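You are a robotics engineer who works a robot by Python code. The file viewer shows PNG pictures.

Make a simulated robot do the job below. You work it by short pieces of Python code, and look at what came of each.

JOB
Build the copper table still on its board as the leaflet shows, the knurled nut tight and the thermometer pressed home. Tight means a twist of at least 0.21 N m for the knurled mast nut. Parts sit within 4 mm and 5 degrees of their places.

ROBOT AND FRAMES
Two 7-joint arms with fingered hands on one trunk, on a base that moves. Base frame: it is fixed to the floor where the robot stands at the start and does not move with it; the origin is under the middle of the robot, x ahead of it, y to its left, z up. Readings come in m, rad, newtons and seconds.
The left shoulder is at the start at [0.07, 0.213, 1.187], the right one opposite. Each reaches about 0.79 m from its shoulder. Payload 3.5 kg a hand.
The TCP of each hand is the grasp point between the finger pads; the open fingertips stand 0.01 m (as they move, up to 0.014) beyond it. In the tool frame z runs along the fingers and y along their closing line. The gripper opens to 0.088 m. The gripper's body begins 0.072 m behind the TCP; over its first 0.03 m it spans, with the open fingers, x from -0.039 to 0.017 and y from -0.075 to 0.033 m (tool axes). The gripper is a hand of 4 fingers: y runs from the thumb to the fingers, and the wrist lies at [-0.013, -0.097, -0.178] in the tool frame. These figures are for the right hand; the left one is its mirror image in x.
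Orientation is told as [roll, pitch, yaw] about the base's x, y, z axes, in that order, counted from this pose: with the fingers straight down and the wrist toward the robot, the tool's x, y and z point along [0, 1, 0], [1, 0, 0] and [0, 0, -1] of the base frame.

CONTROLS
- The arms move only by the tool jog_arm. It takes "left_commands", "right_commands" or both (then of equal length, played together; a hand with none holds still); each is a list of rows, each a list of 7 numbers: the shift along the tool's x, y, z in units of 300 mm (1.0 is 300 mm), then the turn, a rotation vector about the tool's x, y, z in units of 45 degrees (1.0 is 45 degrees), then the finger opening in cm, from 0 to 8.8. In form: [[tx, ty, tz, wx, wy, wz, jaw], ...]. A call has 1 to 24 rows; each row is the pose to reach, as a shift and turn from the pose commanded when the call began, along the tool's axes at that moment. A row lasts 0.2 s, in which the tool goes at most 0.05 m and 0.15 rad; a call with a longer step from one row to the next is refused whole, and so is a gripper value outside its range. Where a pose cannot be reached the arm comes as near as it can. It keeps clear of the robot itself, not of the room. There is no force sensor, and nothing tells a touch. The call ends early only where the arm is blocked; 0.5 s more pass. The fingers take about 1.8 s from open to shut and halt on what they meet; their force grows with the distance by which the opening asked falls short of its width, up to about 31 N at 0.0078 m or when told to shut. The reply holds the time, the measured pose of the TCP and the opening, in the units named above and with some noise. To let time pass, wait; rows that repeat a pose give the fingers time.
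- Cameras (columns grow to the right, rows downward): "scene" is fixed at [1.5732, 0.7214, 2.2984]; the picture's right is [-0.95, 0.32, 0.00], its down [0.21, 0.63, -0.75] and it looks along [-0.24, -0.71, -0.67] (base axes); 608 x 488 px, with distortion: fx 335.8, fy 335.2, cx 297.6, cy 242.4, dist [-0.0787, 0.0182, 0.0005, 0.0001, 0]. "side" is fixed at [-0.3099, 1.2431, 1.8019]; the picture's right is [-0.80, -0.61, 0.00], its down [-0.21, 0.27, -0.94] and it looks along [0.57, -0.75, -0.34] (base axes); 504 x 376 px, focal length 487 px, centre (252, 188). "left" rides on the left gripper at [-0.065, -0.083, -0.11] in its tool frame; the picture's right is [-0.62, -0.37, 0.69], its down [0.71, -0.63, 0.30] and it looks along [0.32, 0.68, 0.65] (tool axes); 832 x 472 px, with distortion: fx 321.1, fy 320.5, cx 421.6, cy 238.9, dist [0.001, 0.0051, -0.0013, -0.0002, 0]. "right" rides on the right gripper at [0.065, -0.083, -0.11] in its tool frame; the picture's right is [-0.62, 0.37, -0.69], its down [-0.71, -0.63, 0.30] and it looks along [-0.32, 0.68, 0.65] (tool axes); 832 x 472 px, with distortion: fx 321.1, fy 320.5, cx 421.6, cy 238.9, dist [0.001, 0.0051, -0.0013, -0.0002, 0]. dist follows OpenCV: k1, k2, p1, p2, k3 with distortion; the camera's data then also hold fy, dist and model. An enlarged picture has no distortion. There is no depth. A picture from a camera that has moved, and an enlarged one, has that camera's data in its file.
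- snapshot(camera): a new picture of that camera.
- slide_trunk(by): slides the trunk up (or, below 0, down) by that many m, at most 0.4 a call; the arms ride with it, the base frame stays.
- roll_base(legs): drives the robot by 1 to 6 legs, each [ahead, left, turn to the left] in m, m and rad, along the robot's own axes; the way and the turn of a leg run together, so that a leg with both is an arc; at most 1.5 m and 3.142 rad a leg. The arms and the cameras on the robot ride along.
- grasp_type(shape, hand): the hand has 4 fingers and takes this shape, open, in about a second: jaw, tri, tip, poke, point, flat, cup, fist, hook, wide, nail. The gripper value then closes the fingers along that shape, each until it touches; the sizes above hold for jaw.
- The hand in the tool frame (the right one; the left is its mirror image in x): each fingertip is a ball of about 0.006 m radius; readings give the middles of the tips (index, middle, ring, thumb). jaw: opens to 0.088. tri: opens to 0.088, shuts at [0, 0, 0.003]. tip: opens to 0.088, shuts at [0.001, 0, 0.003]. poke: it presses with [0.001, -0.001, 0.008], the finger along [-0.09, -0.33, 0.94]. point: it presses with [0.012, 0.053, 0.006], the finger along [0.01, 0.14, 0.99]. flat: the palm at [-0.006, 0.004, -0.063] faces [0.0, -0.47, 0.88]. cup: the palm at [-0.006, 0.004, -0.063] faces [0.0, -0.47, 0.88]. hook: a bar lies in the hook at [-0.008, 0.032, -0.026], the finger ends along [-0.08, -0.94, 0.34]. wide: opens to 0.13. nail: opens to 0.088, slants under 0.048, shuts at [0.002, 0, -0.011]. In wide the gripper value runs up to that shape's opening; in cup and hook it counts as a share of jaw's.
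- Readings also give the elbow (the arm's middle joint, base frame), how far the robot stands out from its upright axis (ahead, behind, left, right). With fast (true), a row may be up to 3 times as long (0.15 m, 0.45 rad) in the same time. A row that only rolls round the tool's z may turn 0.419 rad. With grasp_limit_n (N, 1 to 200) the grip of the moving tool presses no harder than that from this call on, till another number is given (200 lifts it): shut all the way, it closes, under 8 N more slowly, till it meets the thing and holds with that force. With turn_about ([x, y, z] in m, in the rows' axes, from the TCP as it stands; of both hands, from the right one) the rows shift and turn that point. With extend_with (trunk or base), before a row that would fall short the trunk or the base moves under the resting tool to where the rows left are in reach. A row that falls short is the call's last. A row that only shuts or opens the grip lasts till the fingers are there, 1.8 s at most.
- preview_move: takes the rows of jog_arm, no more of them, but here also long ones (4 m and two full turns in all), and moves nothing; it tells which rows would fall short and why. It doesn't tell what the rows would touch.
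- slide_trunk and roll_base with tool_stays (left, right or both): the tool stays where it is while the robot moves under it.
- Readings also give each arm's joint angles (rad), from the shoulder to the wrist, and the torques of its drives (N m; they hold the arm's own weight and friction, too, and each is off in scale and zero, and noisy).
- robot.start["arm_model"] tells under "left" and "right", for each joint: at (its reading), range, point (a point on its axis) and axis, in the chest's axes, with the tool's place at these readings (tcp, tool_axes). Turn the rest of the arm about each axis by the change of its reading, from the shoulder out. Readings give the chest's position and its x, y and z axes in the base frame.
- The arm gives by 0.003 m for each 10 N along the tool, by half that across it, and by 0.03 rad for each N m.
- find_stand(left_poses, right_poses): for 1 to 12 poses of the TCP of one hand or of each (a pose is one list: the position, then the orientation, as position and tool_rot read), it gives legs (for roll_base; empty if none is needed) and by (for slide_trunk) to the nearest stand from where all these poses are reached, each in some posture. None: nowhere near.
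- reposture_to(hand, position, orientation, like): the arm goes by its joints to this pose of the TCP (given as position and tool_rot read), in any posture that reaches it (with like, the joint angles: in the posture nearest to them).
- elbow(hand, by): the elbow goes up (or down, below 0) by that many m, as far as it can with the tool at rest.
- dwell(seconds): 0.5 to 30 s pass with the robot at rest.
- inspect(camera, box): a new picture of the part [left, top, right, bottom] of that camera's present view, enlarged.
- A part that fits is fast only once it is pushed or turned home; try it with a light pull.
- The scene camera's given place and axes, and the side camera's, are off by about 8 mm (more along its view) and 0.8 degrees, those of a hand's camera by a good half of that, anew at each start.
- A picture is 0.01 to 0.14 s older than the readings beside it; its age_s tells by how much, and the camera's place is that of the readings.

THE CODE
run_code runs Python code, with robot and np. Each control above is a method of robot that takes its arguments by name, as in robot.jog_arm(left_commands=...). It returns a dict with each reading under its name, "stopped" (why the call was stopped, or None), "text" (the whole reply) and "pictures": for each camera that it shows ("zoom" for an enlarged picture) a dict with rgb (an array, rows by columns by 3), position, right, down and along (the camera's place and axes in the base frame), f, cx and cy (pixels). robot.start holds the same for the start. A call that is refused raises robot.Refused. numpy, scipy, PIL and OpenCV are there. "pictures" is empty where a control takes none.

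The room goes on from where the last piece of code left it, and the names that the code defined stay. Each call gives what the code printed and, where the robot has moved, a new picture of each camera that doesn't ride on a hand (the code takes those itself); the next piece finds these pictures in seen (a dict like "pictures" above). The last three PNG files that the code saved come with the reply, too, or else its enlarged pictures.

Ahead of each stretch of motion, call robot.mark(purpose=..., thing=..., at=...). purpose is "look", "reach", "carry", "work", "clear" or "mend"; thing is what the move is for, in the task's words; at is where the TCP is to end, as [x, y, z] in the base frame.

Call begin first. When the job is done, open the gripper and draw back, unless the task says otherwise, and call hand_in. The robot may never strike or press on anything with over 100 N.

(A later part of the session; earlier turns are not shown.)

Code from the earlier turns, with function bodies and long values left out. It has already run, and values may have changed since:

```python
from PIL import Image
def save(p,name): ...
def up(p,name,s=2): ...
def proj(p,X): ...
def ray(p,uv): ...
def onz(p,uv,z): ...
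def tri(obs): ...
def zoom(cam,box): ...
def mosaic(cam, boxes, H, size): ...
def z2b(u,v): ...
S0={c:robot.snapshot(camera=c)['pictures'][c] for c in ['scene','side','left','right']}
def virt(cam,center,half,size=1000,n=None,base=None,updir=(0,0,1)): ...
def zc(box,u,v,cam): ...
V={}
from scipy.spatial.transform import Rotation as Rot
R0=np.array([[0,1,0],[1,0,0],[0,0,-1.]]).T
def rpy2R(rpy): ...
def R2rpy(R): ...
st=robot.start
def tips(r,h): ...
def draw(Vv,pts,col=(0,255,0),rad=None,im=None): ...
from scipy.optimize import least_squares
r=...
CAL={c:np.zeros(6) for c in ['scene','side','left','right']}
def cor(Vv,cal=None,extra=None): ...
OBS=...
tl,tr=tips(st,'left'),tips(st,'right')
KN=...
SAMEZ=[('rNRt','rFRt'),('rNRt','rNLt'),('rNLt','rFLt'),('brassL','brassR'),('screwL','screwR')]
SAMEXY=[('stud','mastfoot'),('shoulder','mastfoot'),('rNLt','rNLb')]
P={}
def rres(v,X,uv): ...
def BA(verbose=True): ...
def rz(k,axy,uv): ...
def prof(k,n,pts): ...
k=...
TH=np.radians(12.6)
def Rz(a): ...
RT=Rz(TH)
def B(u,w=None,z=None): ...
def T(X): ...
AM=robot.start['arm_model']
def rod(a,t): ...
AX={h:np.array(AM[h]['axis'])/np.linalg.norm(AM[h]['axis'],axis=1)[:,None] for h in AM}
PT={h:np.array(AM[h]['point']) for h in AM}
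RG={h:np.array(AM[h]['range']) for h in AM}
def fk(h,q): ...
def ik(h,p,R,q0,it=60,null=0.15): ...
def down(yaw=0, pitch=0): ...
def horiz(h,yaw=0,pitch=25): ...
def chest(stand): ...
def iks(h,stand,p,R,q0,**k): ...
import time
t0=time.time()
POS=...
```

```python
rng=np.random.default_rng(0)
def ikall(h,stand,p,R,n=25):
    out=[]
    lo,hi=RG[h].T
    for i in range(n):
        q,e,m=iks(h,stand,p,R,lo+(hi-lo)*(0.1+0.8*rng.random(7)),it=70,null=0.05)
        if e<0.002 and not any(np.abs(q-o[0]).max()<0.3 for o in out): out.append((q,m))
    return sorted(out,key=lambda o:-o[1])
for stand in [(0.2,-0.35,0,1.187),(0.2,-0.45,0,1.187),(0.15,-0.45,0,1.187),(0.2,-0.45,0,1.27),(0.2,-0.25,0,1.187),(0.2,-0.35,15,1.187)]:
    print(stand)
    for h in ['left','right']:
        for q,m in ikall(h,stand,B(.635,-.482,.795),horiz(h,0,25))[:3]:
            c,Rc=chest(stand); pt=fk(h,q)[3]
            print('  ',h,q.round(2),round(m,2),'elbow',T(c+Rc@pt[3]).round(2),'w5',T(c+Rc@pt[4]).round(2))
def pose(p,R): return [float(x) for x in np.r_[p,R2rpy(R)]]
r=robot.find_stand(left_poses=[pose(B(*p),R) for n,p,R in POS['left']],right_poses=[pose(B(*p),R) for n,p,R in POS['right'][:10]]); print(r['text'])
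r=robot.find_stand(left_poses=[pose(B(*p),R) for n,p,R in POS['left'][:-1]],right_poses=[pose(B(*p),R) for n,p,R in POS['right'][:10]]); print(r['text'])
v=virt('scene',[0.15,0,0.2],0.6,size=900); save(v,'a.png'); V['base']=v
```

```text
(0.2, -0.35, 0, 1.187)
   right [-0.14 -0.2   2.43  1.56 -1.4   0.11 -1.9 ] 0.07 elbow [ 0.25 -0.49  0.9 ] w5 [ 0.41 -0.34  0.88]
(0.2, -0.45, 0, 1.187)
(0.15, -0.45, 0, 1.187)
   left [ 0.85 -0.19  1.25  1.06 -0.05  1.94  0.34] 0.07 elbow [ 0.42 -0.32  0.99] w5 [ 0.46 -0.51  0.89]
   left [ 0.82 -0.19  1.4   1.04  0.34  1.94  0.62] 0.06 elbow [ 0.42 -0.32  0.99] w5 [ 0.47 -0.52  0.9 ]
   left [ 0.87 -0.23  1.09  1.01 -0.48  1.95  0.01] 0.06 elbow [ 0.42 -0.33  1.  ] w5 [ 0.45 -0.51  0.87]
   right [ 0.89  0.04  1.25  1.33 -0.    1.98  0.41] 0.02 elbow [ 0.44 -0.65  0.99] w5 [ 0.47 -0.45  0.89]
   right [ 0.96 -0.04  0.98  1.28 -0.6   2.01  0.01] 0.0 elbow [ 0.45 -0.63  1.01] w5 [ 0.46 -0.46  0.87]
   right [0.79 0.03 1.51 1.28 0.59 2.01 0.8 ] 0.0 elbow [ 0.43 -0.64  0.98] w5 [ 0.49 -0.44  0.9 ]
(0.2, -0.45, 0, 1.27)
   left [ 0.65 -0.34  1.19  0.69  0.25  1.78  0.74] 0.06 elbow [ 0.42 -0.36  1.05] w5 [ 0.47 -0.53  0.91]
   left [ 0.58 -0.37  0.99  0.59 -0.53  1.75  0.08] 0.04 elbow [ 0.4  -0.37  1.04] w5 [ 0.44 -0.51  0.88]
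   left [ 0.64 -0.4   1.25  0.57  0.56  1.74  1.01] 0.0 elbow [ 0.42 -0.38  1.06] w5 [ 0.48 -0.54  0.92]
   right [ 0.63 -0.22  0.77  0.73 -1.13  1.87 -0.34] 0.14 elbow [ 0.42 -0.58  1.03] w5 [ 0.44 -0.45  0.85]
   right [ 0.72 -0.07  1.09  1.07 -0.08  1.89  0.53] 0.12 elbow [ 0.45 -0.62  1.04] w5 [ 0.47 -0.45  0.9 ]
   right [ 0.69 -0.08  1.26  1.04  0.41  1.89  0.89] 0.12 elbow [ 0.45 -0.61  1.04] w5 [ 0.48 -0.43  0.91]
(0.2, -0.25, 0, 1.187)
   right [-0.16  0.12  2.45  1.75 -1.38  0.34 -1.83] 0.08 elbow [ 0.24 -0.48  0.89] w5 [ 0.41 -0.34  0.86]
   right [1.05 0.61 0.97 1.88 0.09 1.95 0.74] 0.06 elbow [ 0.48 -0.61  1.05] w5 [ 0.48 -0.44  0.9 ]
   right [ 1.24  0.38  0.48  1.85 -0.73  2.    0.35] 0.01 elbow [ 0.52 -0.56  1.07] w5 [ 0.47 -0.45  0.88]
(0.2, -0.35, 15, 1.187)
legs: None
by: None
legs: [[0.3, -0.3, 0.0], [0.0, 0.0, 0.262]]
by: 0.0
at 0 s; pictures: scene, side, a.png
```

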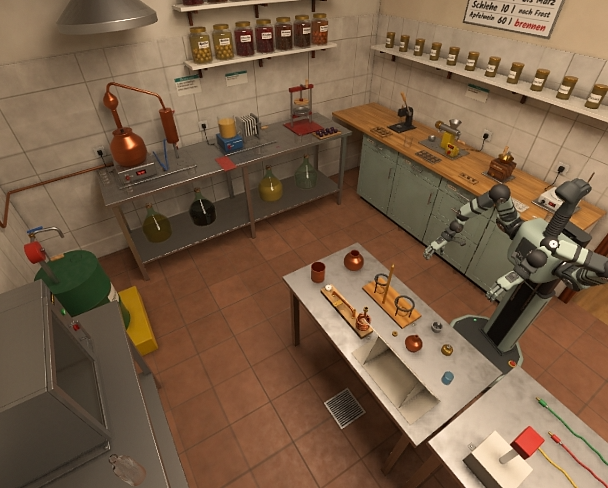

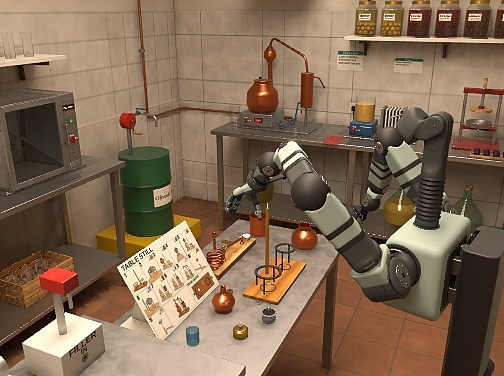

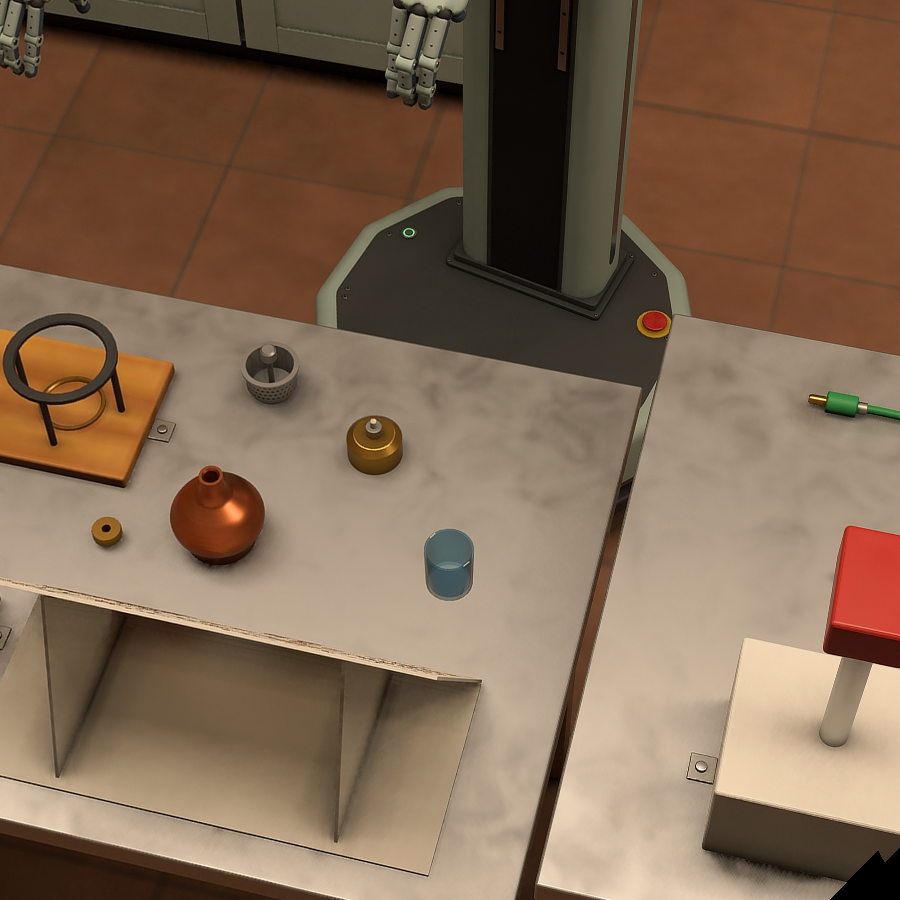

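```python
def best(h,stand,p,R,seeds):
    b=(-1,None)
    for s in seeds:
        q,e,m=iks(h,stand,p,R,s,it=50,null=0.1)
        if e<0.002 and m>b[0]: b=(m,q)
    return b
SL=[[0.85,-0.1,1.25,1.06,0,1.7,0.34],[1.6,0.2,0.3,1.3,-0.6,1.3,0.3],[-0.14,0.1,2.2,1.56,-1.2,0.3,-1.8],AM['left']['at']]
t0=time.time()
for hd in [-20,0,20]:
  for u in [0.0,0.08,0.16]:
    row=[]
    for w in [-0.25,-0.35,-0.45,-0.55]:
        stand=(u,w,hd,1.187)
        row.append('%5.2f/%5.2f/%5.2f'%(best('left',stand,B(.629,-.482,.79),horiz('left',0,30),SL)[0],best('left',stand,B(.736,.112,.77),horiz('left',10,30),SL)[0],best('right',stand,B(.629,-.482,.79),horiz('right',0,30),SL)[0]))
    print(hd,u,row)
print(time.time()-t0)
```

```text
-20 0.0 ['-1.00/ 0.64/ 0.23', '-1.00/ 0.16/-1.00', ' 0.32/-1.00/-1.00', ' 0.27/-1.00/-1.00']
-20 0.08 ['-1.00/ 0.78/ 0.53', ' 0.20/ 1.02/ 0.26', ' 0.04/ 0.67/-1.00', ' 0.06/-1.00/-1.00']
-20 0.16 ['-1.00/ 0.55/ 0.35', '-1.00/ 0.85/ 0.24', '-1.00/ 1.10/ 0.09', '-1.00/ 0.57/-1.00']
0 0.0 ['-1.00/-1.00/ 0.60', '-1.00/-1.00/ 0.51', '-1.00/-1.00/ 0.17', ' 0.34/-1.00/-1.00']
0 0.08 ['-1.00/ 0.79/ 0.38', '-1.00/ 0.62/ 0.26', ' 0.13/-1.00/ 0.24', ' 0.23/-1.00/-1.00']
0 0.16 ['-1.00/ 0.60/ 0.18', '-1.00/ 0.87/ 0.04', ' 0.03/ 0.92/ 0.00', ' 0.00/-1.00/ 0.09']
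20 0.0 ['-1.00/-1.00/ 0.47', '-1.00/-1.00/ 0.32', '-1.00/-1.00/ 0.26', '-1.00/-1.00/ 0.36']
20 0.08 ['-1.00/-1.00/ 0.27', '-1.00/-1.00/ 0.11', '-1.00/-1.00/ 0.03', ' 0.04/-1.00/ 0.07']
20 0.16 ['-1.00/ 0.57/ 0.08', '-1.00/ 0.67/-1.00', '-1.00/-1.00/-1.00', ' 0.21/-1.00/-1.00']
18.717620372772217
at 0 s; pictures: none, as the robot has not moved
```

```python
SL2=[[0.85,-0.1,1.25,1.06,0,1.7,0.34],[1.6,0.2,0.3,1.3,-0.6,1.3,0.3]]
t0=time.time()
for z in [1.1,1.187,1.27]:
 for hd in [-12,-22,-32]:
  for u in [0.02,0.07,0.12]:
    row=[]
    for w in [-0.3,-0.37,-0.44]:
        stand=(u,w,hd,z)
        row.append('%5.2f/%5.2f/%5.2f'%(best('left',stand,B(.629,-.482,.79),horiz('left',-3,30),SL2)[0],best('left',stand,B(.575,-.478,.79),horiz('left',-10,30),SL2)[0],best('left',stand,B(.736,.112,.77),horiz('left',0,30),SL2)[0]))
    print(z,hd,u,row)
print(time.time()-t0)
```

```text
1.1 -12 0.02 ['-1.00/ 0.07/ 1.05', ' 0.19/ 0.08/ 0.94', ' 0.14/ 0.03/ 0.63']
1.1 -12 0.07 ['-1.00/ 0.04/ 0.91', ' 0.05/-1.00/ 1.12', '-1.00/-1.00/ 1.02']
1.1 -12 0.12 ['-1.00/-1.00/ 0.81', '-1.00/-1.00/ 1.01', '-1.00/-1.00/ 1.20']
1.1 -22 0.02 [' 0.12/ 0.05/ 1.04', ' 0.08/-1.00/ 1.08', ' 0.02/-1.00/ 0.80']
1.1 -22 0.07 [' 0.05/-1.00/ 0.91', '-1.00/-1.00/ 1.11', '-1.00/-1.00/ 1.11']
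1.1 -22 0.12 ['-1.00/-1.00/ 0.79', '-1.00/-1.00/ 0.94', '-1.00/-1.00/ 1.13']
1.1 -32 0.02 [' 0.06/-1.00/ 1.07', '-1.00/-1.00/ 1.11', '-1.00/-1.00/ 0.86']
1.1 -32 0.07 ['-1.00/-1.00/ 0.92', '-1.00/-1.00/ 0.94', '-1.00/-1.00/ 1.14']
1.1 -32 0.12 ['-1.00/-1.00/ 0.75', '-1.00/-1.00/ 0.91', '-1.00/-1.00/ 0.85']
1.187 -12 0.02 ['-1.00/-1.00/ 0.66', '-1.00/ 0.25/ 0.16', ' 0.34/ 0.22/-1.00']
1.187 -12 0.07 ['-1.00/-1.00/ 1.02', ' 0.08/ 0.14/ 0.86', ' 0.19/ 0.07/ 0.50']
1.187 -12 0.12 ['-1.00/-1.00/ 0.89', ' 0.14/ 0.00/ 1.07', ' 0.04/-1.00/ 0.91']
1.187 -22 0.02 ['-1.00/ 0.17/ 0.88', ' 0.31/ 0.16/ 0.62', ' 0.23/ 0.12/-1.00']
1.187 -22 0.07 ['-1.00/ 0.15/ 0.99', ' 0.15/ 0.02/ 0.99', ' 0.07/-1.00/ 0.67']
1.187 -22 0.12 [' 0.07/ 0.01/ 0.86', ' 0.00/-1.00/ 1.04', '-1.00/-1.00/ 0.99']
1.187 -32 0.02 [' 0.15/ 0.15/ 0.99', ' 0.18/ 0.06/ 0.73', ' 0.13/ 0.04/-1.00']
1.187 -32 0.07 [' 0.17/ 0.01/ 0.99', ' 0.03/-1.00/ 1.04', '-1.00/-1.00/ 0.71']
1.187 -32 0.12 [' 0.01/-1.00/ 0.86', '-1.00/-1.00/ 1.04', '-1.00/-1.00/ 0.99']
1.27 -12 0.02 ['-1.00/-1.00/-1.00', '-1.00/-1.00/-1.00', '-1.00/ 0.33/-1.00']
1.27 -12 0.07 ['-1.00/-1.00/ 0.19', '-1.00/ 0.01/-1.00', ' 0.12/ 0.32/-1.00']
1.27 -12 0.12 ['-1.00/-1.00/ 0.82', '-1.00/ 0.13/ 0.58', ' 0.28/ 0.17/-1.00']
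1.27 -22 0.02 ['-1.00/-1.00/-1.00', '-1.00/ 0.26/-1.00', ' 0.33/ 0.35/-1.00']
1.27 -22 0.07 ['-1.00/-1.00/ 0.63', '-1.00/ 0.30/-1.00', ' 0.35/ 0.20/-1.00']
1.27 -22 0.12 ['-1.00/-1.00/ 0.96', ' 0.17/ 0.15/ 0.73', ' 0.18/ 0.08/-1.00']
1.27 -32 0.02 ['-1.00/-1.00/-1.00', '-1.00/ 0.32/-1.00', ' 0.40/ 0.25/-1.00']
1.27 -32 0.07 ['-1.00/ 0.23/ 0.75', ' 0.35/ 0.17/ 0.26', ' 0.22/ 0.12/-1.00']
1.27 -32 0.12 ['-1.00/ 0.20/ 0.97', ' 0.17/ 0.05/ 0.78', ' 0.09/ 0.00/-1.00']
19.138087272644043
at 0 s; pictures: none, as the robot has not moved
```

```python
for stand in [(0.08,-0.40,-20),(0.09,-0.39,-15),(0.07,-0.38,-20),(0.09,-0.42,-15)]:
    print(stand)
    for z in [1.12,1.187,1.27]:
        s=stand+(z,)
        L=[('burn',(.609,.005,.78),down(-10)),('burnP',(.635,-.297,.795),down(-30)),('bask',(.555,-.117,.795),down(-10)),('baskP',(.635,-.297,1.0),down(-30)),('helm',(.7375,-.11,.83),down(-10)),('helmP',(.635,-.297,1.07),down(-30))]
        Rr=[('boil',(.634,-.737,.845),down(-10)),('via',(.56,-.45,.95),down(10)),('boilP',(.635,-.297,.93),down(25))]
        print('  ',z,[(n,round(float(best('left',s,B(*p),R,[AM['left']['at']])[0]),2)) for n,p,R in L],[(n,round(float(best('right',s,B(*p),R,[AM['right']['at']])[0]),2)) for n,p,R in Rr])
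        o=[best('left',s,B(*p),R,SL2) for p,R in [((.736,.112,.77),horiz('left',0,35)),((.53,-.3,.80),horiz('left',-35,35)),((.56,-.47,.79),horiz('left',-15,35)),((.595,-.48,.79),horiz('left',-6,35)),((.630,-.482,.787),horiz('left',-3,35))]]
        print('      glass',[round(float(m),2) for m,q in o], None if o[-1][1] is None else o[-1][1].round(2))
```

```text
(0.08, -0.4, -20)
   1.12 [('burn', 0.56), ('burnP', 0.55), ('bask', 0.33), ('baskP', 0.45), ('helm', 0.86), ('helmP', 0.33)] [('boil', 0.32), ('via', 0.23), ('boilP', -1.0)]
      glass [1.23, 0.14, -1.0, -1.0, -1.0] None
   1.187 [('burn', 0.53), ('burnP', 0.68), ('bask', 0.47), ('baskP', 0.44), ('helm', 1.11), ('helmP', 0.44)] [('boil', 0.31), ('via', 0.22), ('boilP', -1.0)]
      glass [0.95, 0.19, 0.0, 0.02, 0.11] [0.83 0.08 1.62 1.11 0.   1.9  0.18]
   1.27 [('burn', 0.2), ('burnP', 0.92), ('bask', 0.71), ('baskP', 0.48), ('helm', 1.14), ('helmP', 0.44)] [('boil', 0.3), ('via', 0.23), ('boilP', -1.0)]
      glass [-1.0, 0.29, 0.22, 0.29, 0.24] [ 0.75 -0.16  1.55  0.53 -0.01  1.56  0.28]
(0.09, -0.39, -15)
   1.12 [('burn', 0.62), ('burnP', 0.58), ('bask', 0.31), ('baskP', 0.5), ('helm', 0.95), ('helmP', 0.42)] [('boil', 0.37), ('via', 0.3), ('boilP', -1.0)]
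      glass [1.19, 0.14, -1.0, -1.0, -1.0] None
   1.187 [('burn', 0.35), ('burnP', 0.71), ('bask', 0.44), ('baskP', 0.47), ('helm', 1.11), ('helmP', 0.5)] [('boil', 0.38), ('via', 0.29), ('boilP', -1.0)]
      glass [0.99, 0.19, 0.02, 0.06, 0.16] [ 0.85 -0.08  1.49  0.95 -0.24  1.85 -0.02]
   1.27 [('burn', 1.09), ('burnP', 0.95), ('bask', 0.7), ('baskP', 0.51), ('helm', 1.14), ('helmP', 0.47)] [('boil', 0.38), ('via', 0.29), ('boilP', -1.0)]
      glass [-1.0, 0.3, 0.25, 0.21, -1.0] None
(0.07, -0.38, -20)
   1.12 [('burn', 0.62), ('burnP', 0.6), ('bask', 0.33), ('baskP', 0.5), ('helm', 0.91), ('helmP', 0.38)] [('boil', 0.31), ('via', 0.25), ('boilP', -1.0)]
      glass [1.21, 0.15, -1.0, -1.0, -1.0] None
   1.187 [('burn', 0.51), ('burnP', 0.73), ('bask', 0.46), ('baskP', 0.49), ('helm', 1.14), ('helmP', 0.49)] [('boil', 0.31), ('via', 0.25), ('boilP', -1.0)]
      glass [0.97, 0.21, 0.03, 0.07, 0.17] [ 0.85 -0.01  1.55  0.94 -0.25  1.84 -0.03]
   1.27 [('burn', 0.13), ('burnP', 0.97), ('bask', 0.71), ('baskP', 0.53), ('helm', 1.11), ('helmP', 0.49)] [('boil', 0.31), ('via', 0.25), ('boilP', -1.0)]
      glass [-1.0, 0.32, 0.26, 0.27, -1.0] None
(0.09, -0.42, -15)
   1.12 [('burn', 0.6), ('burnP', 0.57), ('bask', 0.37), ('baskP', 0.5), ('helm', 0.94), ('helmP', 0.39)] [('boil', 0.36), ('via', 0.25), ('boilP', -1.0)]
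      glass [1.17, 0.15, -1.0, -1.0, -1.0] None
   1.187 [('burn', 0.39), ('burnP', 0.7), ('bask', 0.5), ('baskP', 0.46), ('helm', 1.16), ('helmP', 0.5)] [('boil', 0.36), ('via', 0.25), ('boilP', -1.0)]
      glass [0.88, 0.22, 0.01, 0.03, 0.12] [0.83 0.05 1.57 1.13 0.02 1.89 0.19]
   1.27 [('burn', 0.01), ('burnP', 0.95), ('bask', 0.74), ('baskP', 0.5), ('helm', 1.08), ('helmP', 0.46)] [('boil', 0.35), ('via', 0.25), ('boilP', -1.0)]
      glass [-1.0, 0.32, 0.22, 0.29, 0.23] [ 0.74 -0.18  1.49  0.58 -0.01  1.57  0.28]
at 0 s; pictures: none, as the robot has not moved
```

```python
t0=time.time()
for hd in [0,12,24]:
  for u in [0.14,0.19,0.24]:
    row=[]
    for w in [-0.45,-0.52,-0.59]:
        s=(u,w,hd,1.27); s2=(u,w,hd,1.12)
        row.append('%5.2f/%5.2f|%5.2f/%5.2f'%(best('left',s,B(.630,-.482,.787),horiz('left',-3,35),SL2)[0],best('left',s,B(.56,-.47,.79),horiz('left',-15,35),SL2)[0],best('right',s2,B(.895,-.331,.925),down(25),[AM['right']['at']])[0],best('right',s2,B(.896,-.48,.81),down(0),[AM['right']['at']])[0]))
    print(hd,u,row)
print(time.time()-t0)
```

```text
0 0.14 [' 0.08/ 0.23|-1.00/-1.00', ' 0.33/ 0.22|-1.00/-1.00', ' 0.33/ 0.25|-1.00/-1.00']
0 0.19 [' 0.17/ 0.11|-1.00/ 0.06', ' 0.19/ 0.09|-1.00/-1.00', ' 0.20/ 0.12|-1.00/-1.00']
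0 0.24 [' 0.11/ 0.00|-1.00/ 0.16', ' 0.06/-1.00|-1.00/ 0.01', ' 0.08/ 0.00|-1.00/-1.00']
12 0.14 ['-1.00/ 0.14|-1.00/ 0.28', ' 0.12/ 0.33|-1.00/-1.00', ' 0.36/ 0.36|-1.00/-1.00']
12 0.19 ['-1.00/ 0.17| 0.12/ 0.26', ' 0.21/ 0.20|-1.00/ 0.15', ' 0.31/ 0.23|-1.00/ 0.05']
12 0.24 [' 0.01/ 0.10| 0.17/ 0.30', ' 0.18/ 0.08| 0.02/ 0.22', ' 0.18/ 0.11|-1.00/ 0.08']
24 0.14 ['-1.00/-1.00| 0.36/ 0.44', '-1.00/ 0.17|-1.00/ 0.34', ' 0.11/ 0.33|-1.00/ 0.25']
24 0.19 ['-1.00/ 0.01| 0.29/ 0.40', '-1.00/ 0.19| 0.20/ 0.32', ' 0.22/ 0.34|-1.00/ 0.22']
24 0.24 ['-1.00/ 0.04| 0.30/ 0.40', ' 0.08/ 0.19| 0.21/ 0.33', ' 0.28/ 0.22| 0.08/ 0.25']
4.249242067337036
at 0 s; pictures: none, as the robot has not moved
```

```python
sc=cor(dict(S0['scene'],cam='scene',base=S0['scene']))
for uv in [(360,195),(470,283)]: print('cabinet foot',onz(sc,uv,0).round(2))
LAST=robot.start
def leg_to(u,w,hd,r=None):
    r=LAST if r is None else r
    x,y,th=r['robot x, y, heading']; g=B(u,w,0); dth=TH+np.radians(hd)-th
    d=Rz(-th-dth/2)@(g-np.array([x,y,0]))/np.sinc(dth/2/np.pi)
    return [float(d[0]),float(d[1]),float(dth)]
lg=leg_to(0.15,-0.35,0); print(lg)
assert onz(sc,(470,283),0)[1]<-0.9
robot.mark(purpose='reach',thing='burner',at=[float(x) for x in B(0.685,-0.176,1.227)])
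LAST=robot.roll_base(legs=[lg]); print(LAST['text'])
```

```text
cabinet foot [-0.19 -2.25  0.  ]
cabinet foot [-0.51 -0.64  0.  ]
[0.1888567675345868, -0.33199505501305415, 0.22091148575128552]
Traceback (most recent call last):
  File "code17", line 11, in <module>
    assert onz(sc,(470,283),0)[1]<-0.9
           ^^^^^^^^^^^^^^^^^^^^^^^^^^^
AssertionError
at 0 s; pictures: none, as the robot has not moved
```

```python
robot.mark(purpose='reach',thing='burner',at=[float(x) for x in B(0.685,-0.176,1.227)])
LAST=robot.roll_base(legs=[lg]); print(LAST['text'])
```

```text
t: 3.0
left_position: [0.7046, -0.0226, 1.2266]
left_tool_rot: [0.001, 0.002, 0.219]
left_gripper_width: 0.0876
left_shape: jaw
left_fingertips: [[-0.0055, 0.0489, 0.0026], [0.0088, 0.0499, 0.0033], [0.023, 0.0496, 0.0007], [0.0001, -0.0504, 0.0007]]
left_joint angles: [2.618, 0.492, 1.007, 1.606, 1.194, -0.339, -0.494]
left_joint torques: [15.84, -1.51, 2.7, -2.14, -0.29, 0.46, 0.13]
left_elbow: [0.3637, 0.0644, 1.4142]
right_position: [0.7146, -0.4938, 0.984]
right_tool_rot: [0.0, 0.002, 0.218]
right_gripper_width: 0.0876
right_shape: jaw
right_fingertips: [[0.0048, 0.0497, 0.002], [-0.0088, 0.0503, 0.0028], [-0.0234, 0.0503, 0.0], [0.0002, -0.0494, 0.0011]]
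right_joint angles: [2.55, -0.084, -0.541, 2.321, -0.567, 0.311, -0.309]
right_joint torques: [10.97, -1.77, -1.67, -2.15, -0.41, 0.45, -0.1]
right_elbow: [0.512, -0.4515, 1.4182]
trunk travel left (down, up): [-0.75, 0.09]
robot x, y, heading: [0.2178, -0.3079, 0.217]
stands out: [0.599, 0.265, 0.407, 0.355]
chest position: [0.2239, -0.3073, 1.1865]
chest axes: [[0.9763, 0.2165, -0.0031], [-0.2165, 0.9763, 0.0002], [0.003, 0.0005, 1.0]]
at 3 s; pictures: scene, side
```

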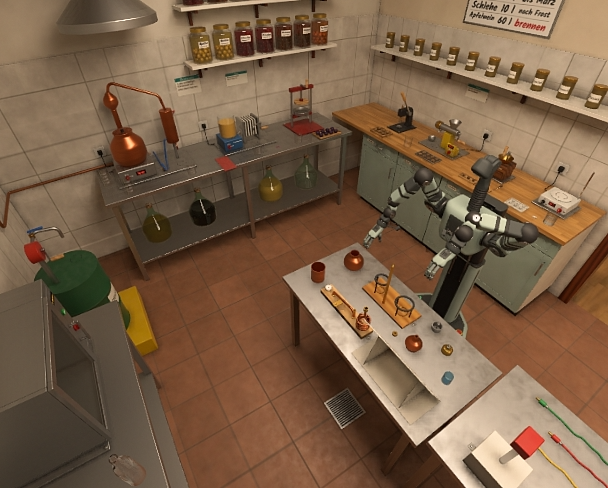

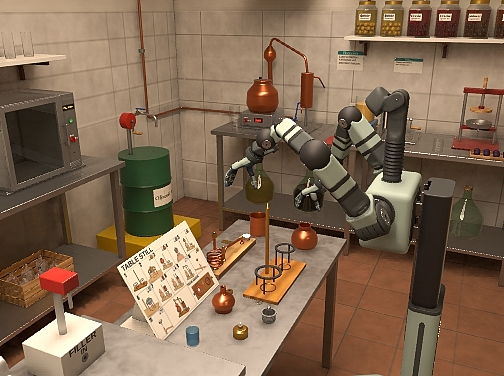

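```python
def grid(ims,nc=2):
    h=max(i.shape[0] for i in ims); w=max(i.shape[1] for i in ims)
    ims=[np.pad(i,((0,h-i.shape[0]),(0,w-i.shape[1]),(0,0))) for i in ims]
    while len(ims)%nc: ims.append(np.zeros_like(ims[0]))
    return np.vstack([np.hstack(ims[i:i+nc]) for i in range(0,len(ims),nc)])
def out(im,n): Image.fromarray(im).save(n+'.png')
ims=[]
for c,h in [('scene','left'),('scene','right'),('side','left'),('side','right')]:
    v=virt(c,LAST[h+'_position']+np.array([0,0,0.03]),0.09,size=700); V['tips2',c,h]=v
    ims.append(draw(cor(v),tips(LAST,h),rad=0.006))
out(grid(ims),'a'); ST2=LAST
v=virt('left',B(0.76,-0.25,0.8),(0.26,0.24),size=1400); V['s1','left']=v; out(draw(cor(v),np.array(list(P.values()))),'b')
v=virt('right',B(0.85,-0.55,0.82),(0.28,0.22),size=1400); V['s1','right']=v; out(draw(cor(v),np.array(list(P.values()))),'c')
```

```text
at 3 s; pictures: a.png, b.png, c.png
```

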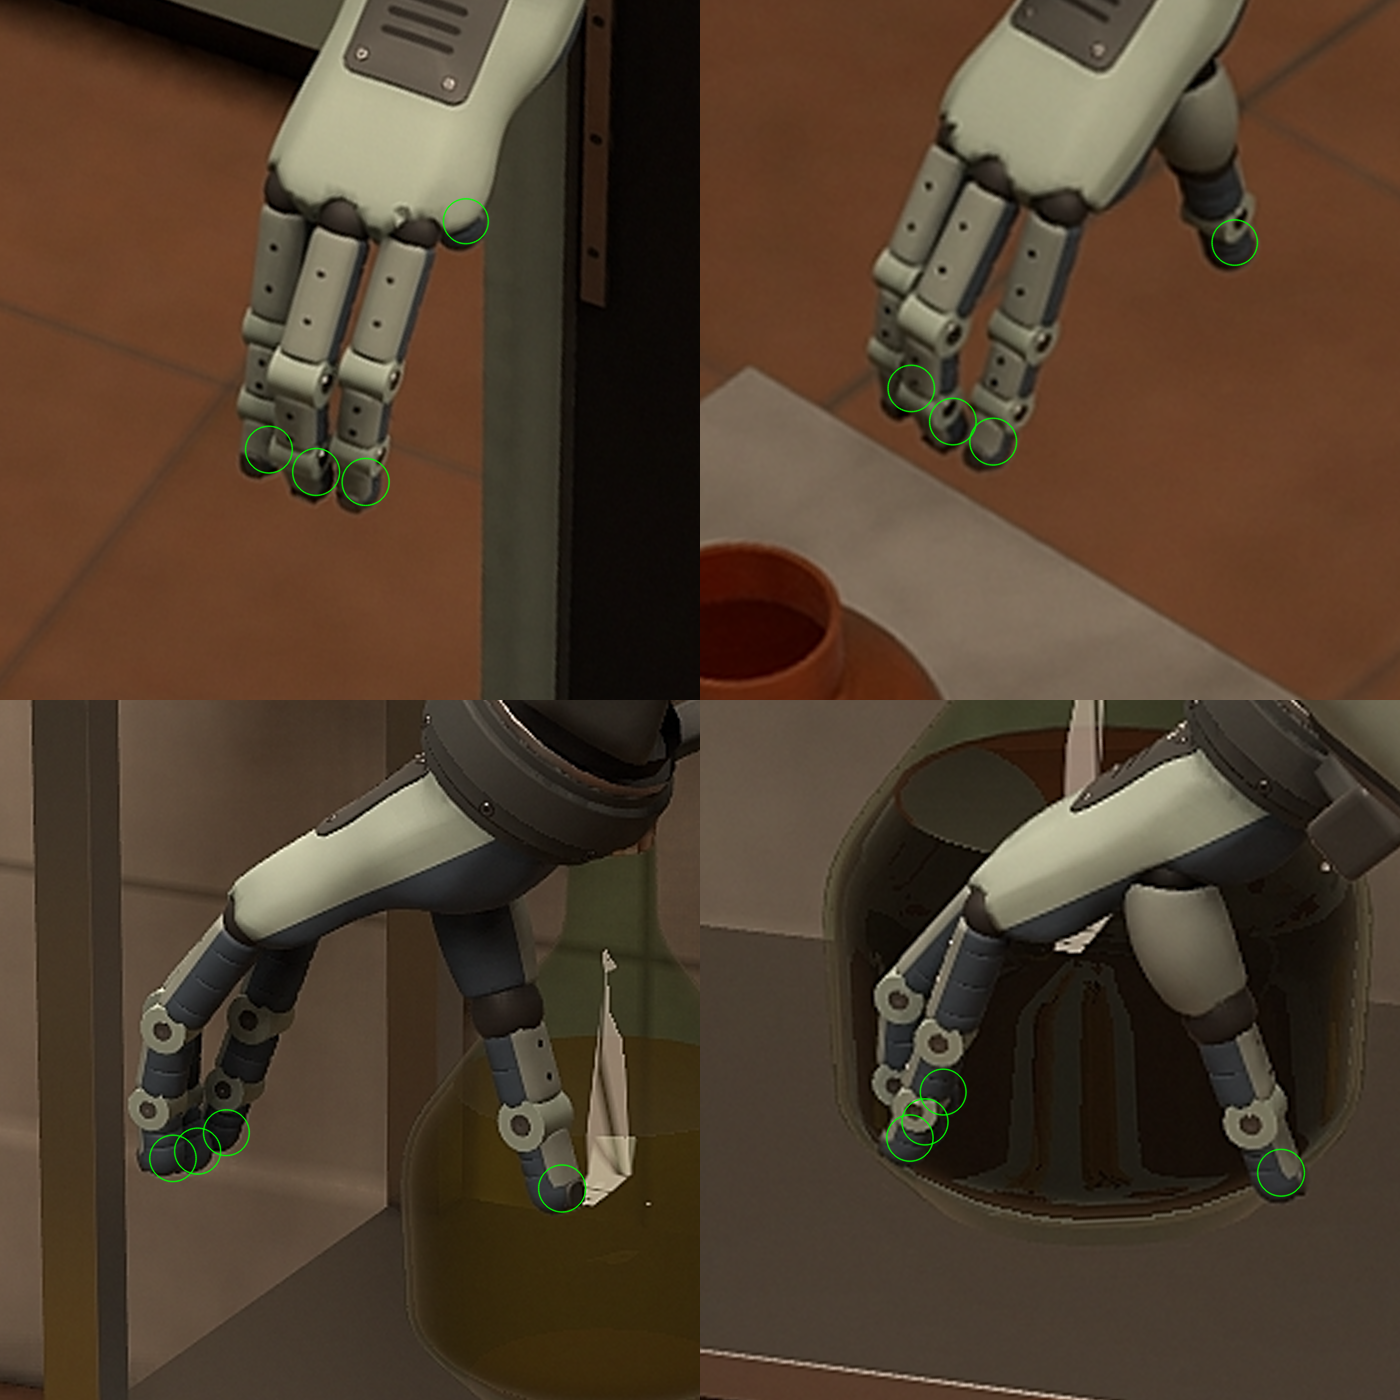

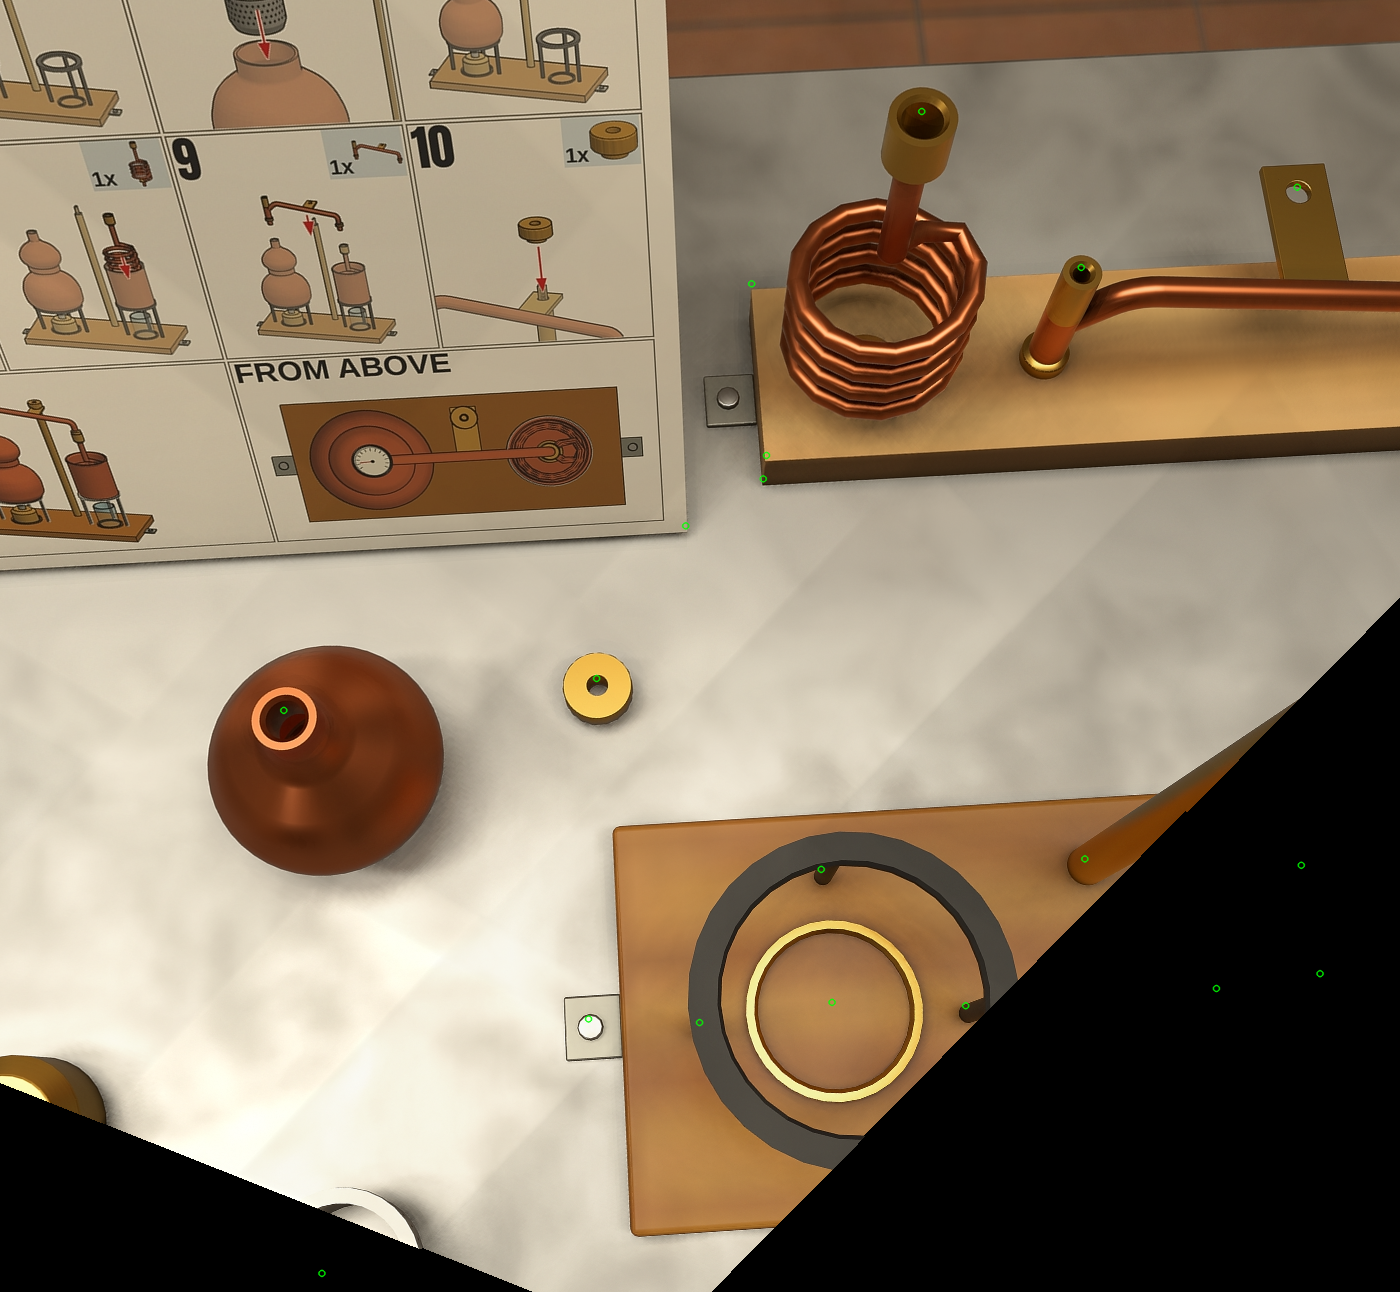

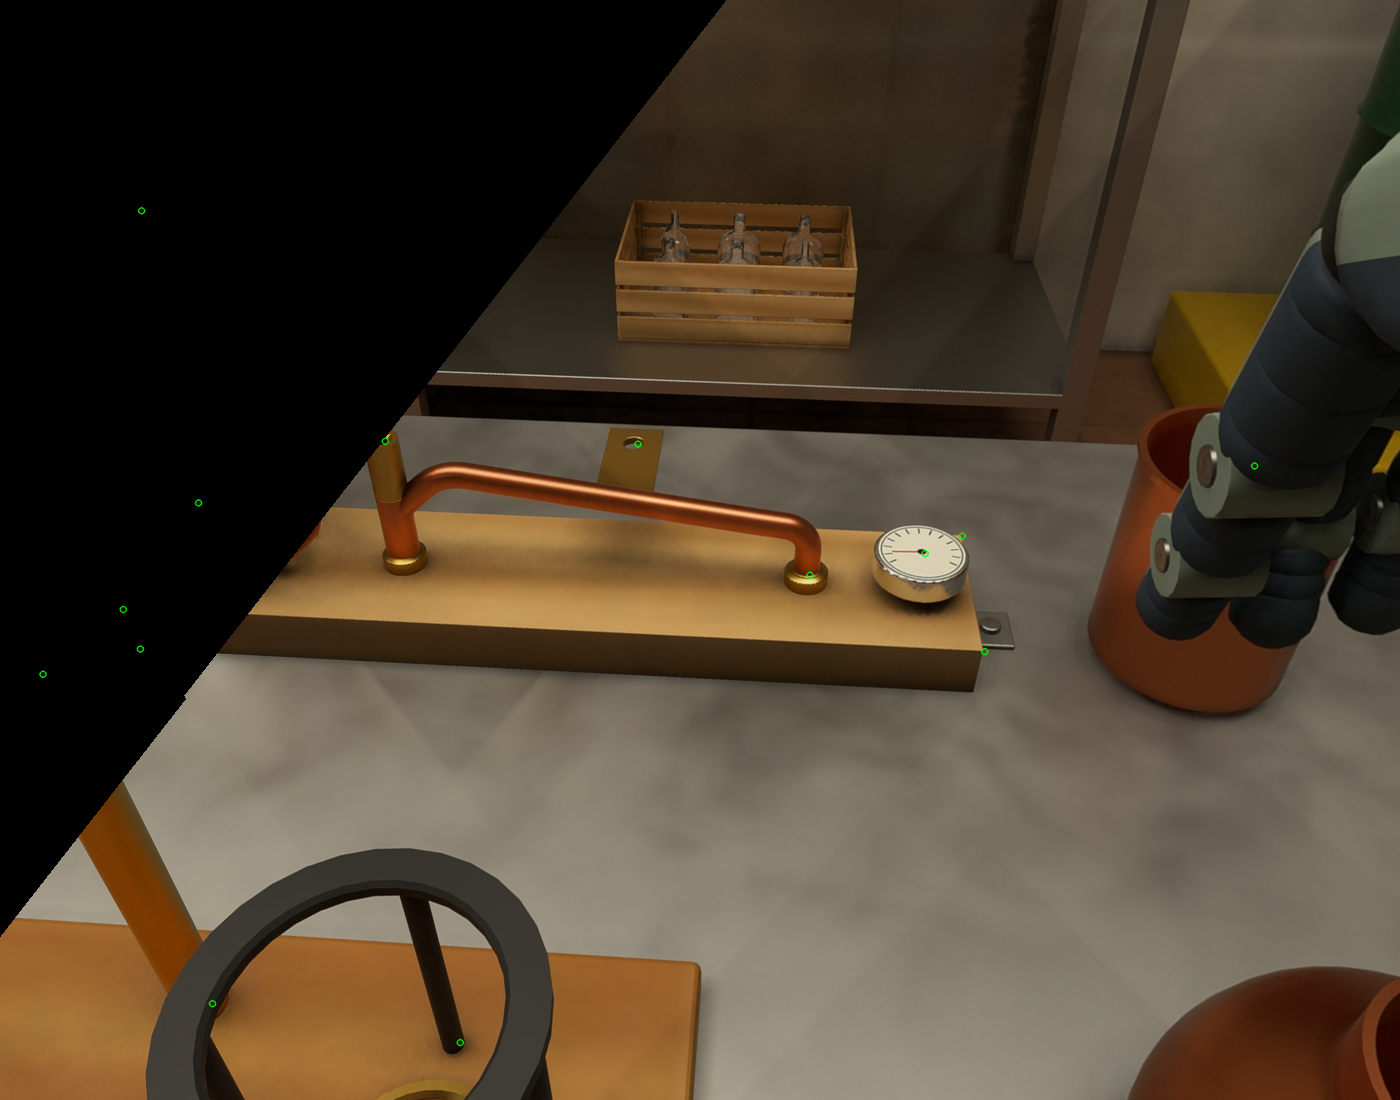

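```python
OBS['s1','left']=dict(coil=(922,117),port=(1082,272),hole=(1299,191),rFLt=(752,290),rNLt=(766,461),rNLb=(763,485),leaf=(687,532),helmet=(284,718),nut=(597,685),screwL=(590,1026),brassL=(834.5,1011),mastfoot=(1087,866))
OBS['s1','right']=dict(hole=(634,442),thermo=(921,551),rNRt=(981,649),pipeR=(806,575))
OBS['rack','scene']['pipeR']=(564,556);OBS['rack','right']['pipeR']=(853,578);OBS['board','side']['pipeR']=(376,615)
OBS['rack','scene']['can']=(271,178);OBS['board','side']['can']=(552,312)
tl,tr=tips(ST2,'left'),tips(ST2,'right')
KN+=[(('tips2','scene','left'),tl[i],uv) for i,uv in enumerate([(262,457),(311,479),(362,490),(463,229)])]
KN+=[(('tips2','scene','right'),tr[i],uv) for i,uv in enumerate([(288,447),(246,428),(202,396),(531,247)])]
KN+=[(('tips2','side','left'),tl[i],uv) for i,uv in enumerate([(229,428),(198,451),(163,455),(557,491)])]
KN+=[(('tips2','side','right'),tr[0],(206,439)),(('tips2','side','right'),tr[3],(577,477))]
ex=BA()
for k in ex: print(k,(ex[k]*1000).round(1))
robot.mark(purpose='reach',thing='burner',at=[float(x) for x in P['wick']-[0,0,0.012]])
LAST=robot.grasp_type(shape='tip',hand='left'); print(LAST['left_fingertips'],LAST['left_gripper_width'])
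LAST=robot.grasp_type(shape='tri',hand='right'); print(LAST['right_fingertips'],LAST['right_gripper_width'])
ims=[]
for c,h in [('scene','left'),('scene','right'),('side','left'),('side','right')]:
    v=virt(c,LAST[h+'_position']+np.array([0,0,0.03]),0.09,size=700); V['tips3',c,h]=v
    ims.append(draw(cor(v),tips(LAST,h),rad=0.006))
out(grid(ims),'a'); ST3=LAST
```

```text
res (('rack', 'scene'), 'rNLt') [-0.3 -2.6]
res (('rack', 'right'), 'rNLt') [-2.8  1.1]
res left [-0.1 -0.1  0.2  2.2  0.2 -0.6]
scene [  3.6   4.9  -1.3  -6.9 -11.1  11.6] [2.4 2.1 1.7 1.  1.2 1.1]
side [-0.6 -2.7  9.3 -2.  -4.6  1.8] [1.7 1.7 2.4 0.9 0.9 1.2]
left [-0.3 -0.3  0.8 11.9  1.3 -3.3] [0.8 0.7 1.  1.6 2.1 1.3]
right [-3.3 -4.2  1.   0.2  0.2 -4.1] [0.7 0.8 0.8 2.  1.6 1.4]
boiler [ 0.778  -0.5799  0.8533] [0.7 1.  0.9]
brassL [ 0.6835 -0.1515  0.7591] [0.5 0.6 0.7]
brassR [ 0.7237 -0.3318  0.7592] [0.6 0.7 0.7]
can [ 1.0316 -0.5519  0.8462] [0.8 1.1 1. ]
coil [ 0.9445 -0.1284  0.9345] [0.6 0.5 0.7]
glass [0.6938 0.269  0.797 ] [0.8 0.7 0.9]
helmet [0.7433 0.0523 0.8395] [0.5 0.5 0.7]
hole [ 1.0305 -0.2909  0.8079] [0.7 0.7 0.8]
knob [0.567  0.0065 0.8002] [0.6 0.6 0.8]
leaf [ 0.8691 -0.0655  0.7443] [0.7 0.6 0.9]
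mastfoot [ 0.7527 -0.2406  0.7577] [0.5 0.5 0.7]
nut [ 0.7937 -0.0417  0.7576] [0.6 0.5 0.8]
pipeR [ 1.0019 -0.3823  0.7718] [0.7 0.7 0.9]
port [ 0.961  -0.2018  0.8357] [0.6 0.6 0.8]
rFLt [ 0.9737 -0.0767  0.7674] [0.8 0.7 0.8]
rFRt [ 1.0573 -0.4457  0.7675] [0.8 0.9 0.9]
rNLb [ 0.8962 -0.0943  0.7429] [0.6 0.6 0.8]
rNLt [ 0.8962 -0.0945  0.7673] [0.6 0.6 0.8]
rNRt [ 0.9794 -0.4634  0.7675] [0.7 0.8 0.8]
screwL [ 0.6637 -0.0618  0.7471] [0.5 0.5 0.7]
screwR [ 0.7437 -0.4171  0.7471] [0.7 0.9 0.8]
shoulder [ 0.7527 -0.2405  1.0578] [0.5 0.5 0.6]
stud [ 0.7527 -0.2406  1.077 ] [0.5 0.5 0.6]
thermo [ 1.013  -0.4309  0.7877] [0.7 0.8 0.9]
wick [0.5932 0.137  0.7929] [0.6 0.6 0.8]
('board', 'right') [ 0.   0.2 -0.  -0.1 -0.3  0.3]
('parts', 'left') [-0.1 -0.1 -0.1 -0.2  0.8  0. ]
('rack', 'right') [-0.   0.1  0.1  0.4 -0.1  0.4]
('board', 'left') [-0.2 -0.1  0.1 -0.7  0.2  0.1]
('s1', 'left') [ 0.3  0.2 -0.   0.9 -1.2 -0.2]
('s1', 'right') [-0.1 -0.3 -0.1 -0.6  0.3 -0.8]
[[-0.0011, 0.0495, 0.0021], [0.0071, -0.0026, -0.0357], [0.0202, -0.0074, -0.0421], [0.0001, -0.0504, 0.0007]] 0.0879
[[0.007, 0.0491, 0.0019], [-0.0069, 0.0506, 0.0035], [-0.0205, -0.0061, -0.0423], [0.0002, -0.0494, 0.0011]] 0.0865
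at 5 s; pictures: scene, side, a.png
```

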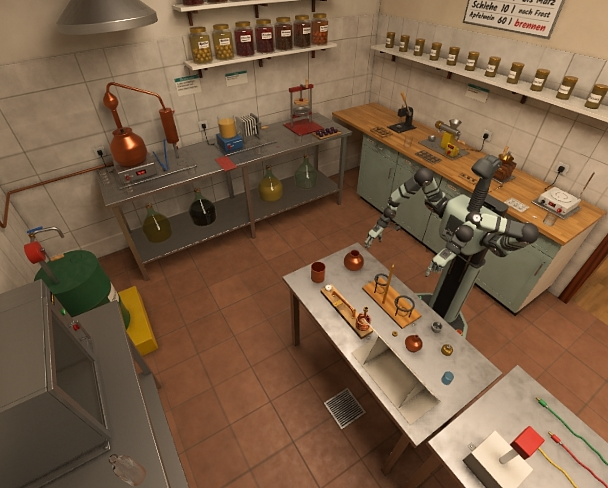

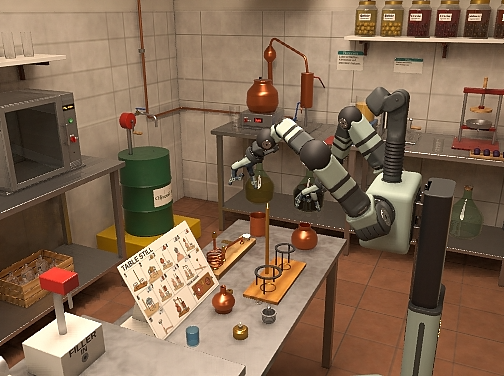

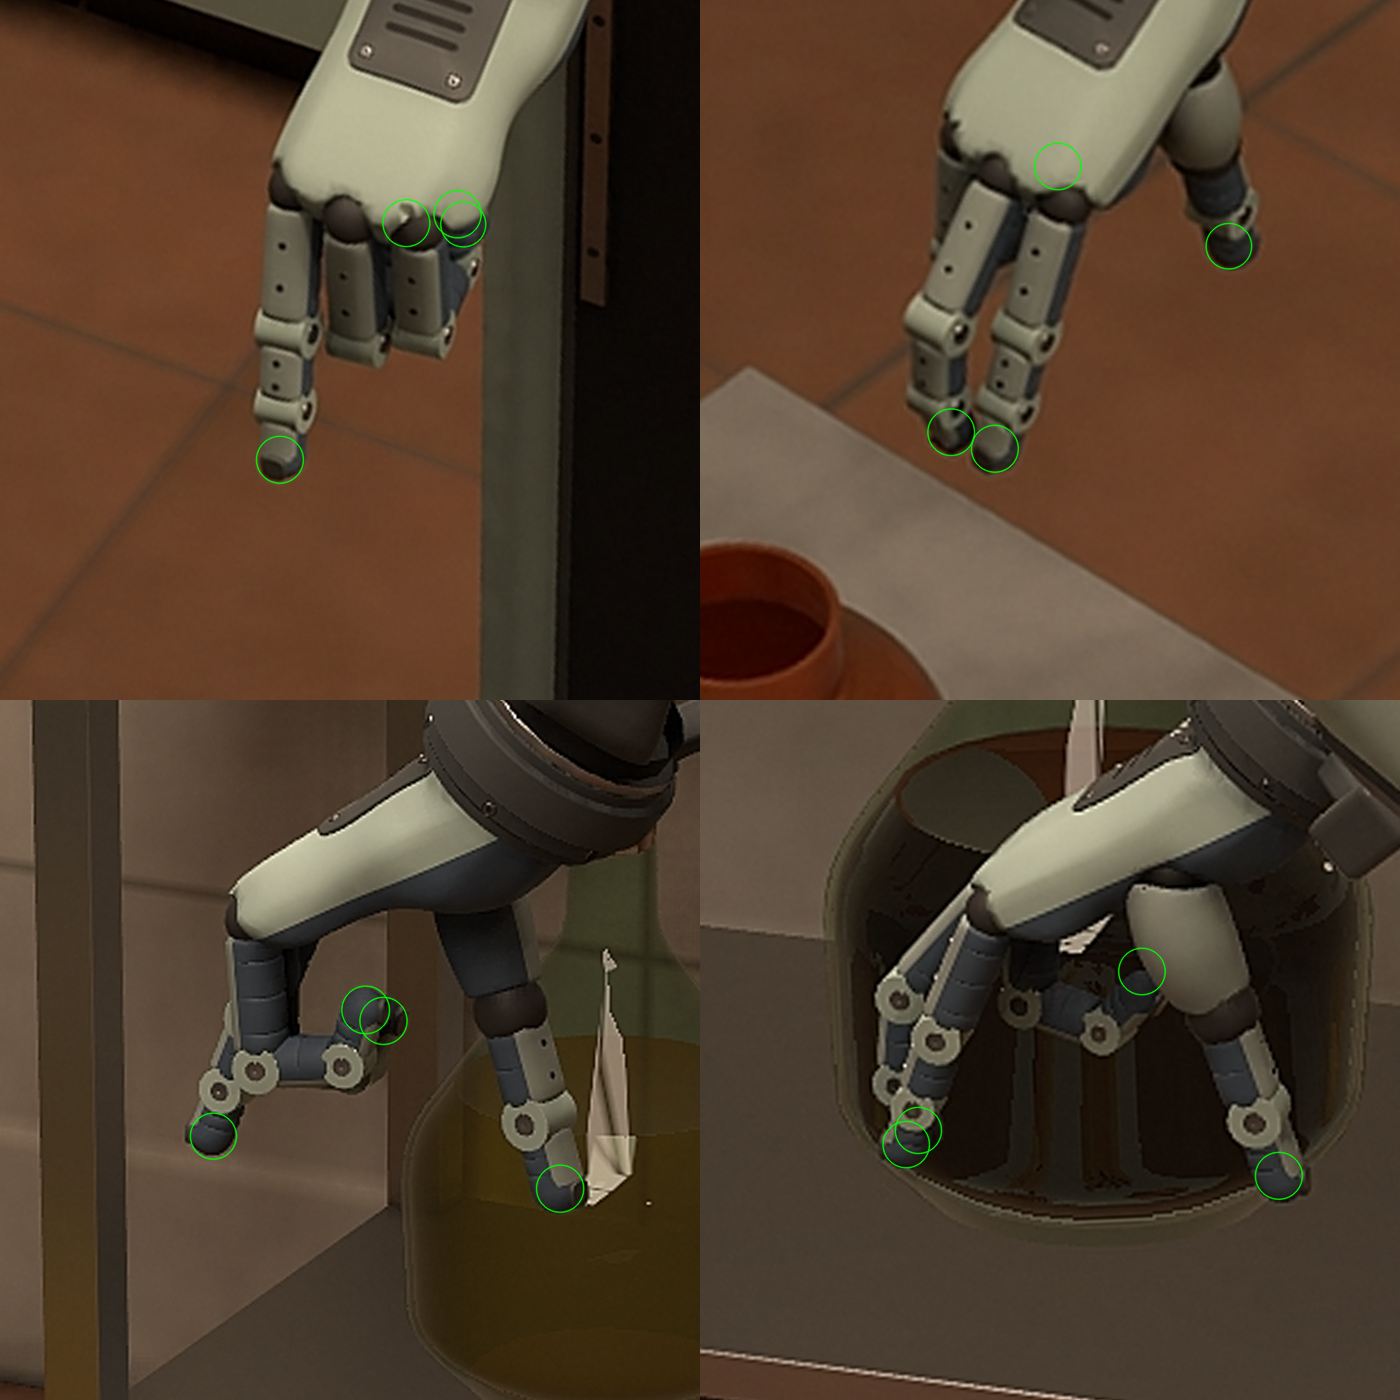

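```python
def Rof(r,h): return rpy2R(r[h+'_tool_rot'])
def pof(r,h): return np.array(r[h+'_position'])
def totool(r,h,X): return Rof(r,h).T@(X-pof(r,h))
for n,a,b in [('ringPIP',(450,338),(256,372)),('ringDIP',(474,262),(341,368)),('idxDIP',(308,412),(218,390)),('ringMCP',(417,228),(248,215))]:
    X,e=tri([(cor(V['tips3','scene','left']),a),(cor(V['tips3','side','left']),b)]); print(n,(totool(ST3,'left',X)*1000).round(1),np.round(e,4))
for n,a,b in [('R idxPIP',(342,339),(235,341)),('R idxDIP',(325,411),(213,412)),('R midPIP',(256,334),(199,300)),('R thumbIP',(548,215),(554,424)),('R idxMCP',(362,208),(290,210))]:
    X,e=tri([(cor(V['tips3','scene','right']),a),(cor(V['tips3','side','right']),b)]); print(n,(totool(ST3,'right',X)*1000).round(1),np.round(e,4))
for q in [(510,312),(524,425)]:
    o,d=ray(cor(V['tips3','side','left']),q); o=totool(ST3,'left',o); d=Rof(ST3,'left').T@d
    for x in [-0.005,0.005]: print(q,((o+d*(x-o[0])/d[0])*1000).round(1))
r=robot.snapshot(camera='left'); save(r['pictures']['left'],'a.png')
```

```text
ringPIP [ 32.4  19.5 -30. ] [0.0002 0.0002]
ringDIP [ 27.9  -3.2 -34. ] [0.0011 0.0011]
idxDIP [  4.9  44.7 -13.1] [0.0001 0.0001]
ringMCP [ 25.9  24.7 -69. ] [0.0002 0.0002]
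R idxPIP [ 14.   37.9 -31.2] [0.0007 0.0007]
R idxDIP [ 13.6  44.3 -10.7] [0.0007 0.0007]
R midPIP [ -1.4  53.3 -34.7] [0.0003 0.0003]
R thumbIP [ 10.  -46.  -16.7] [0.0004 0.0004]
R idxMCP [  9.8  25.  -65.8] [0.0006 0.0006]
(510, 312) [ -5.  -33.9 -42.6]
(510, 312) [  5.  -38.6 -46.2]
(524, 425) [ -5.  -38.  -12.8]
(524, 425) [  5.  -42.6 -16.7]
at 5 s; pictures: a.png
```

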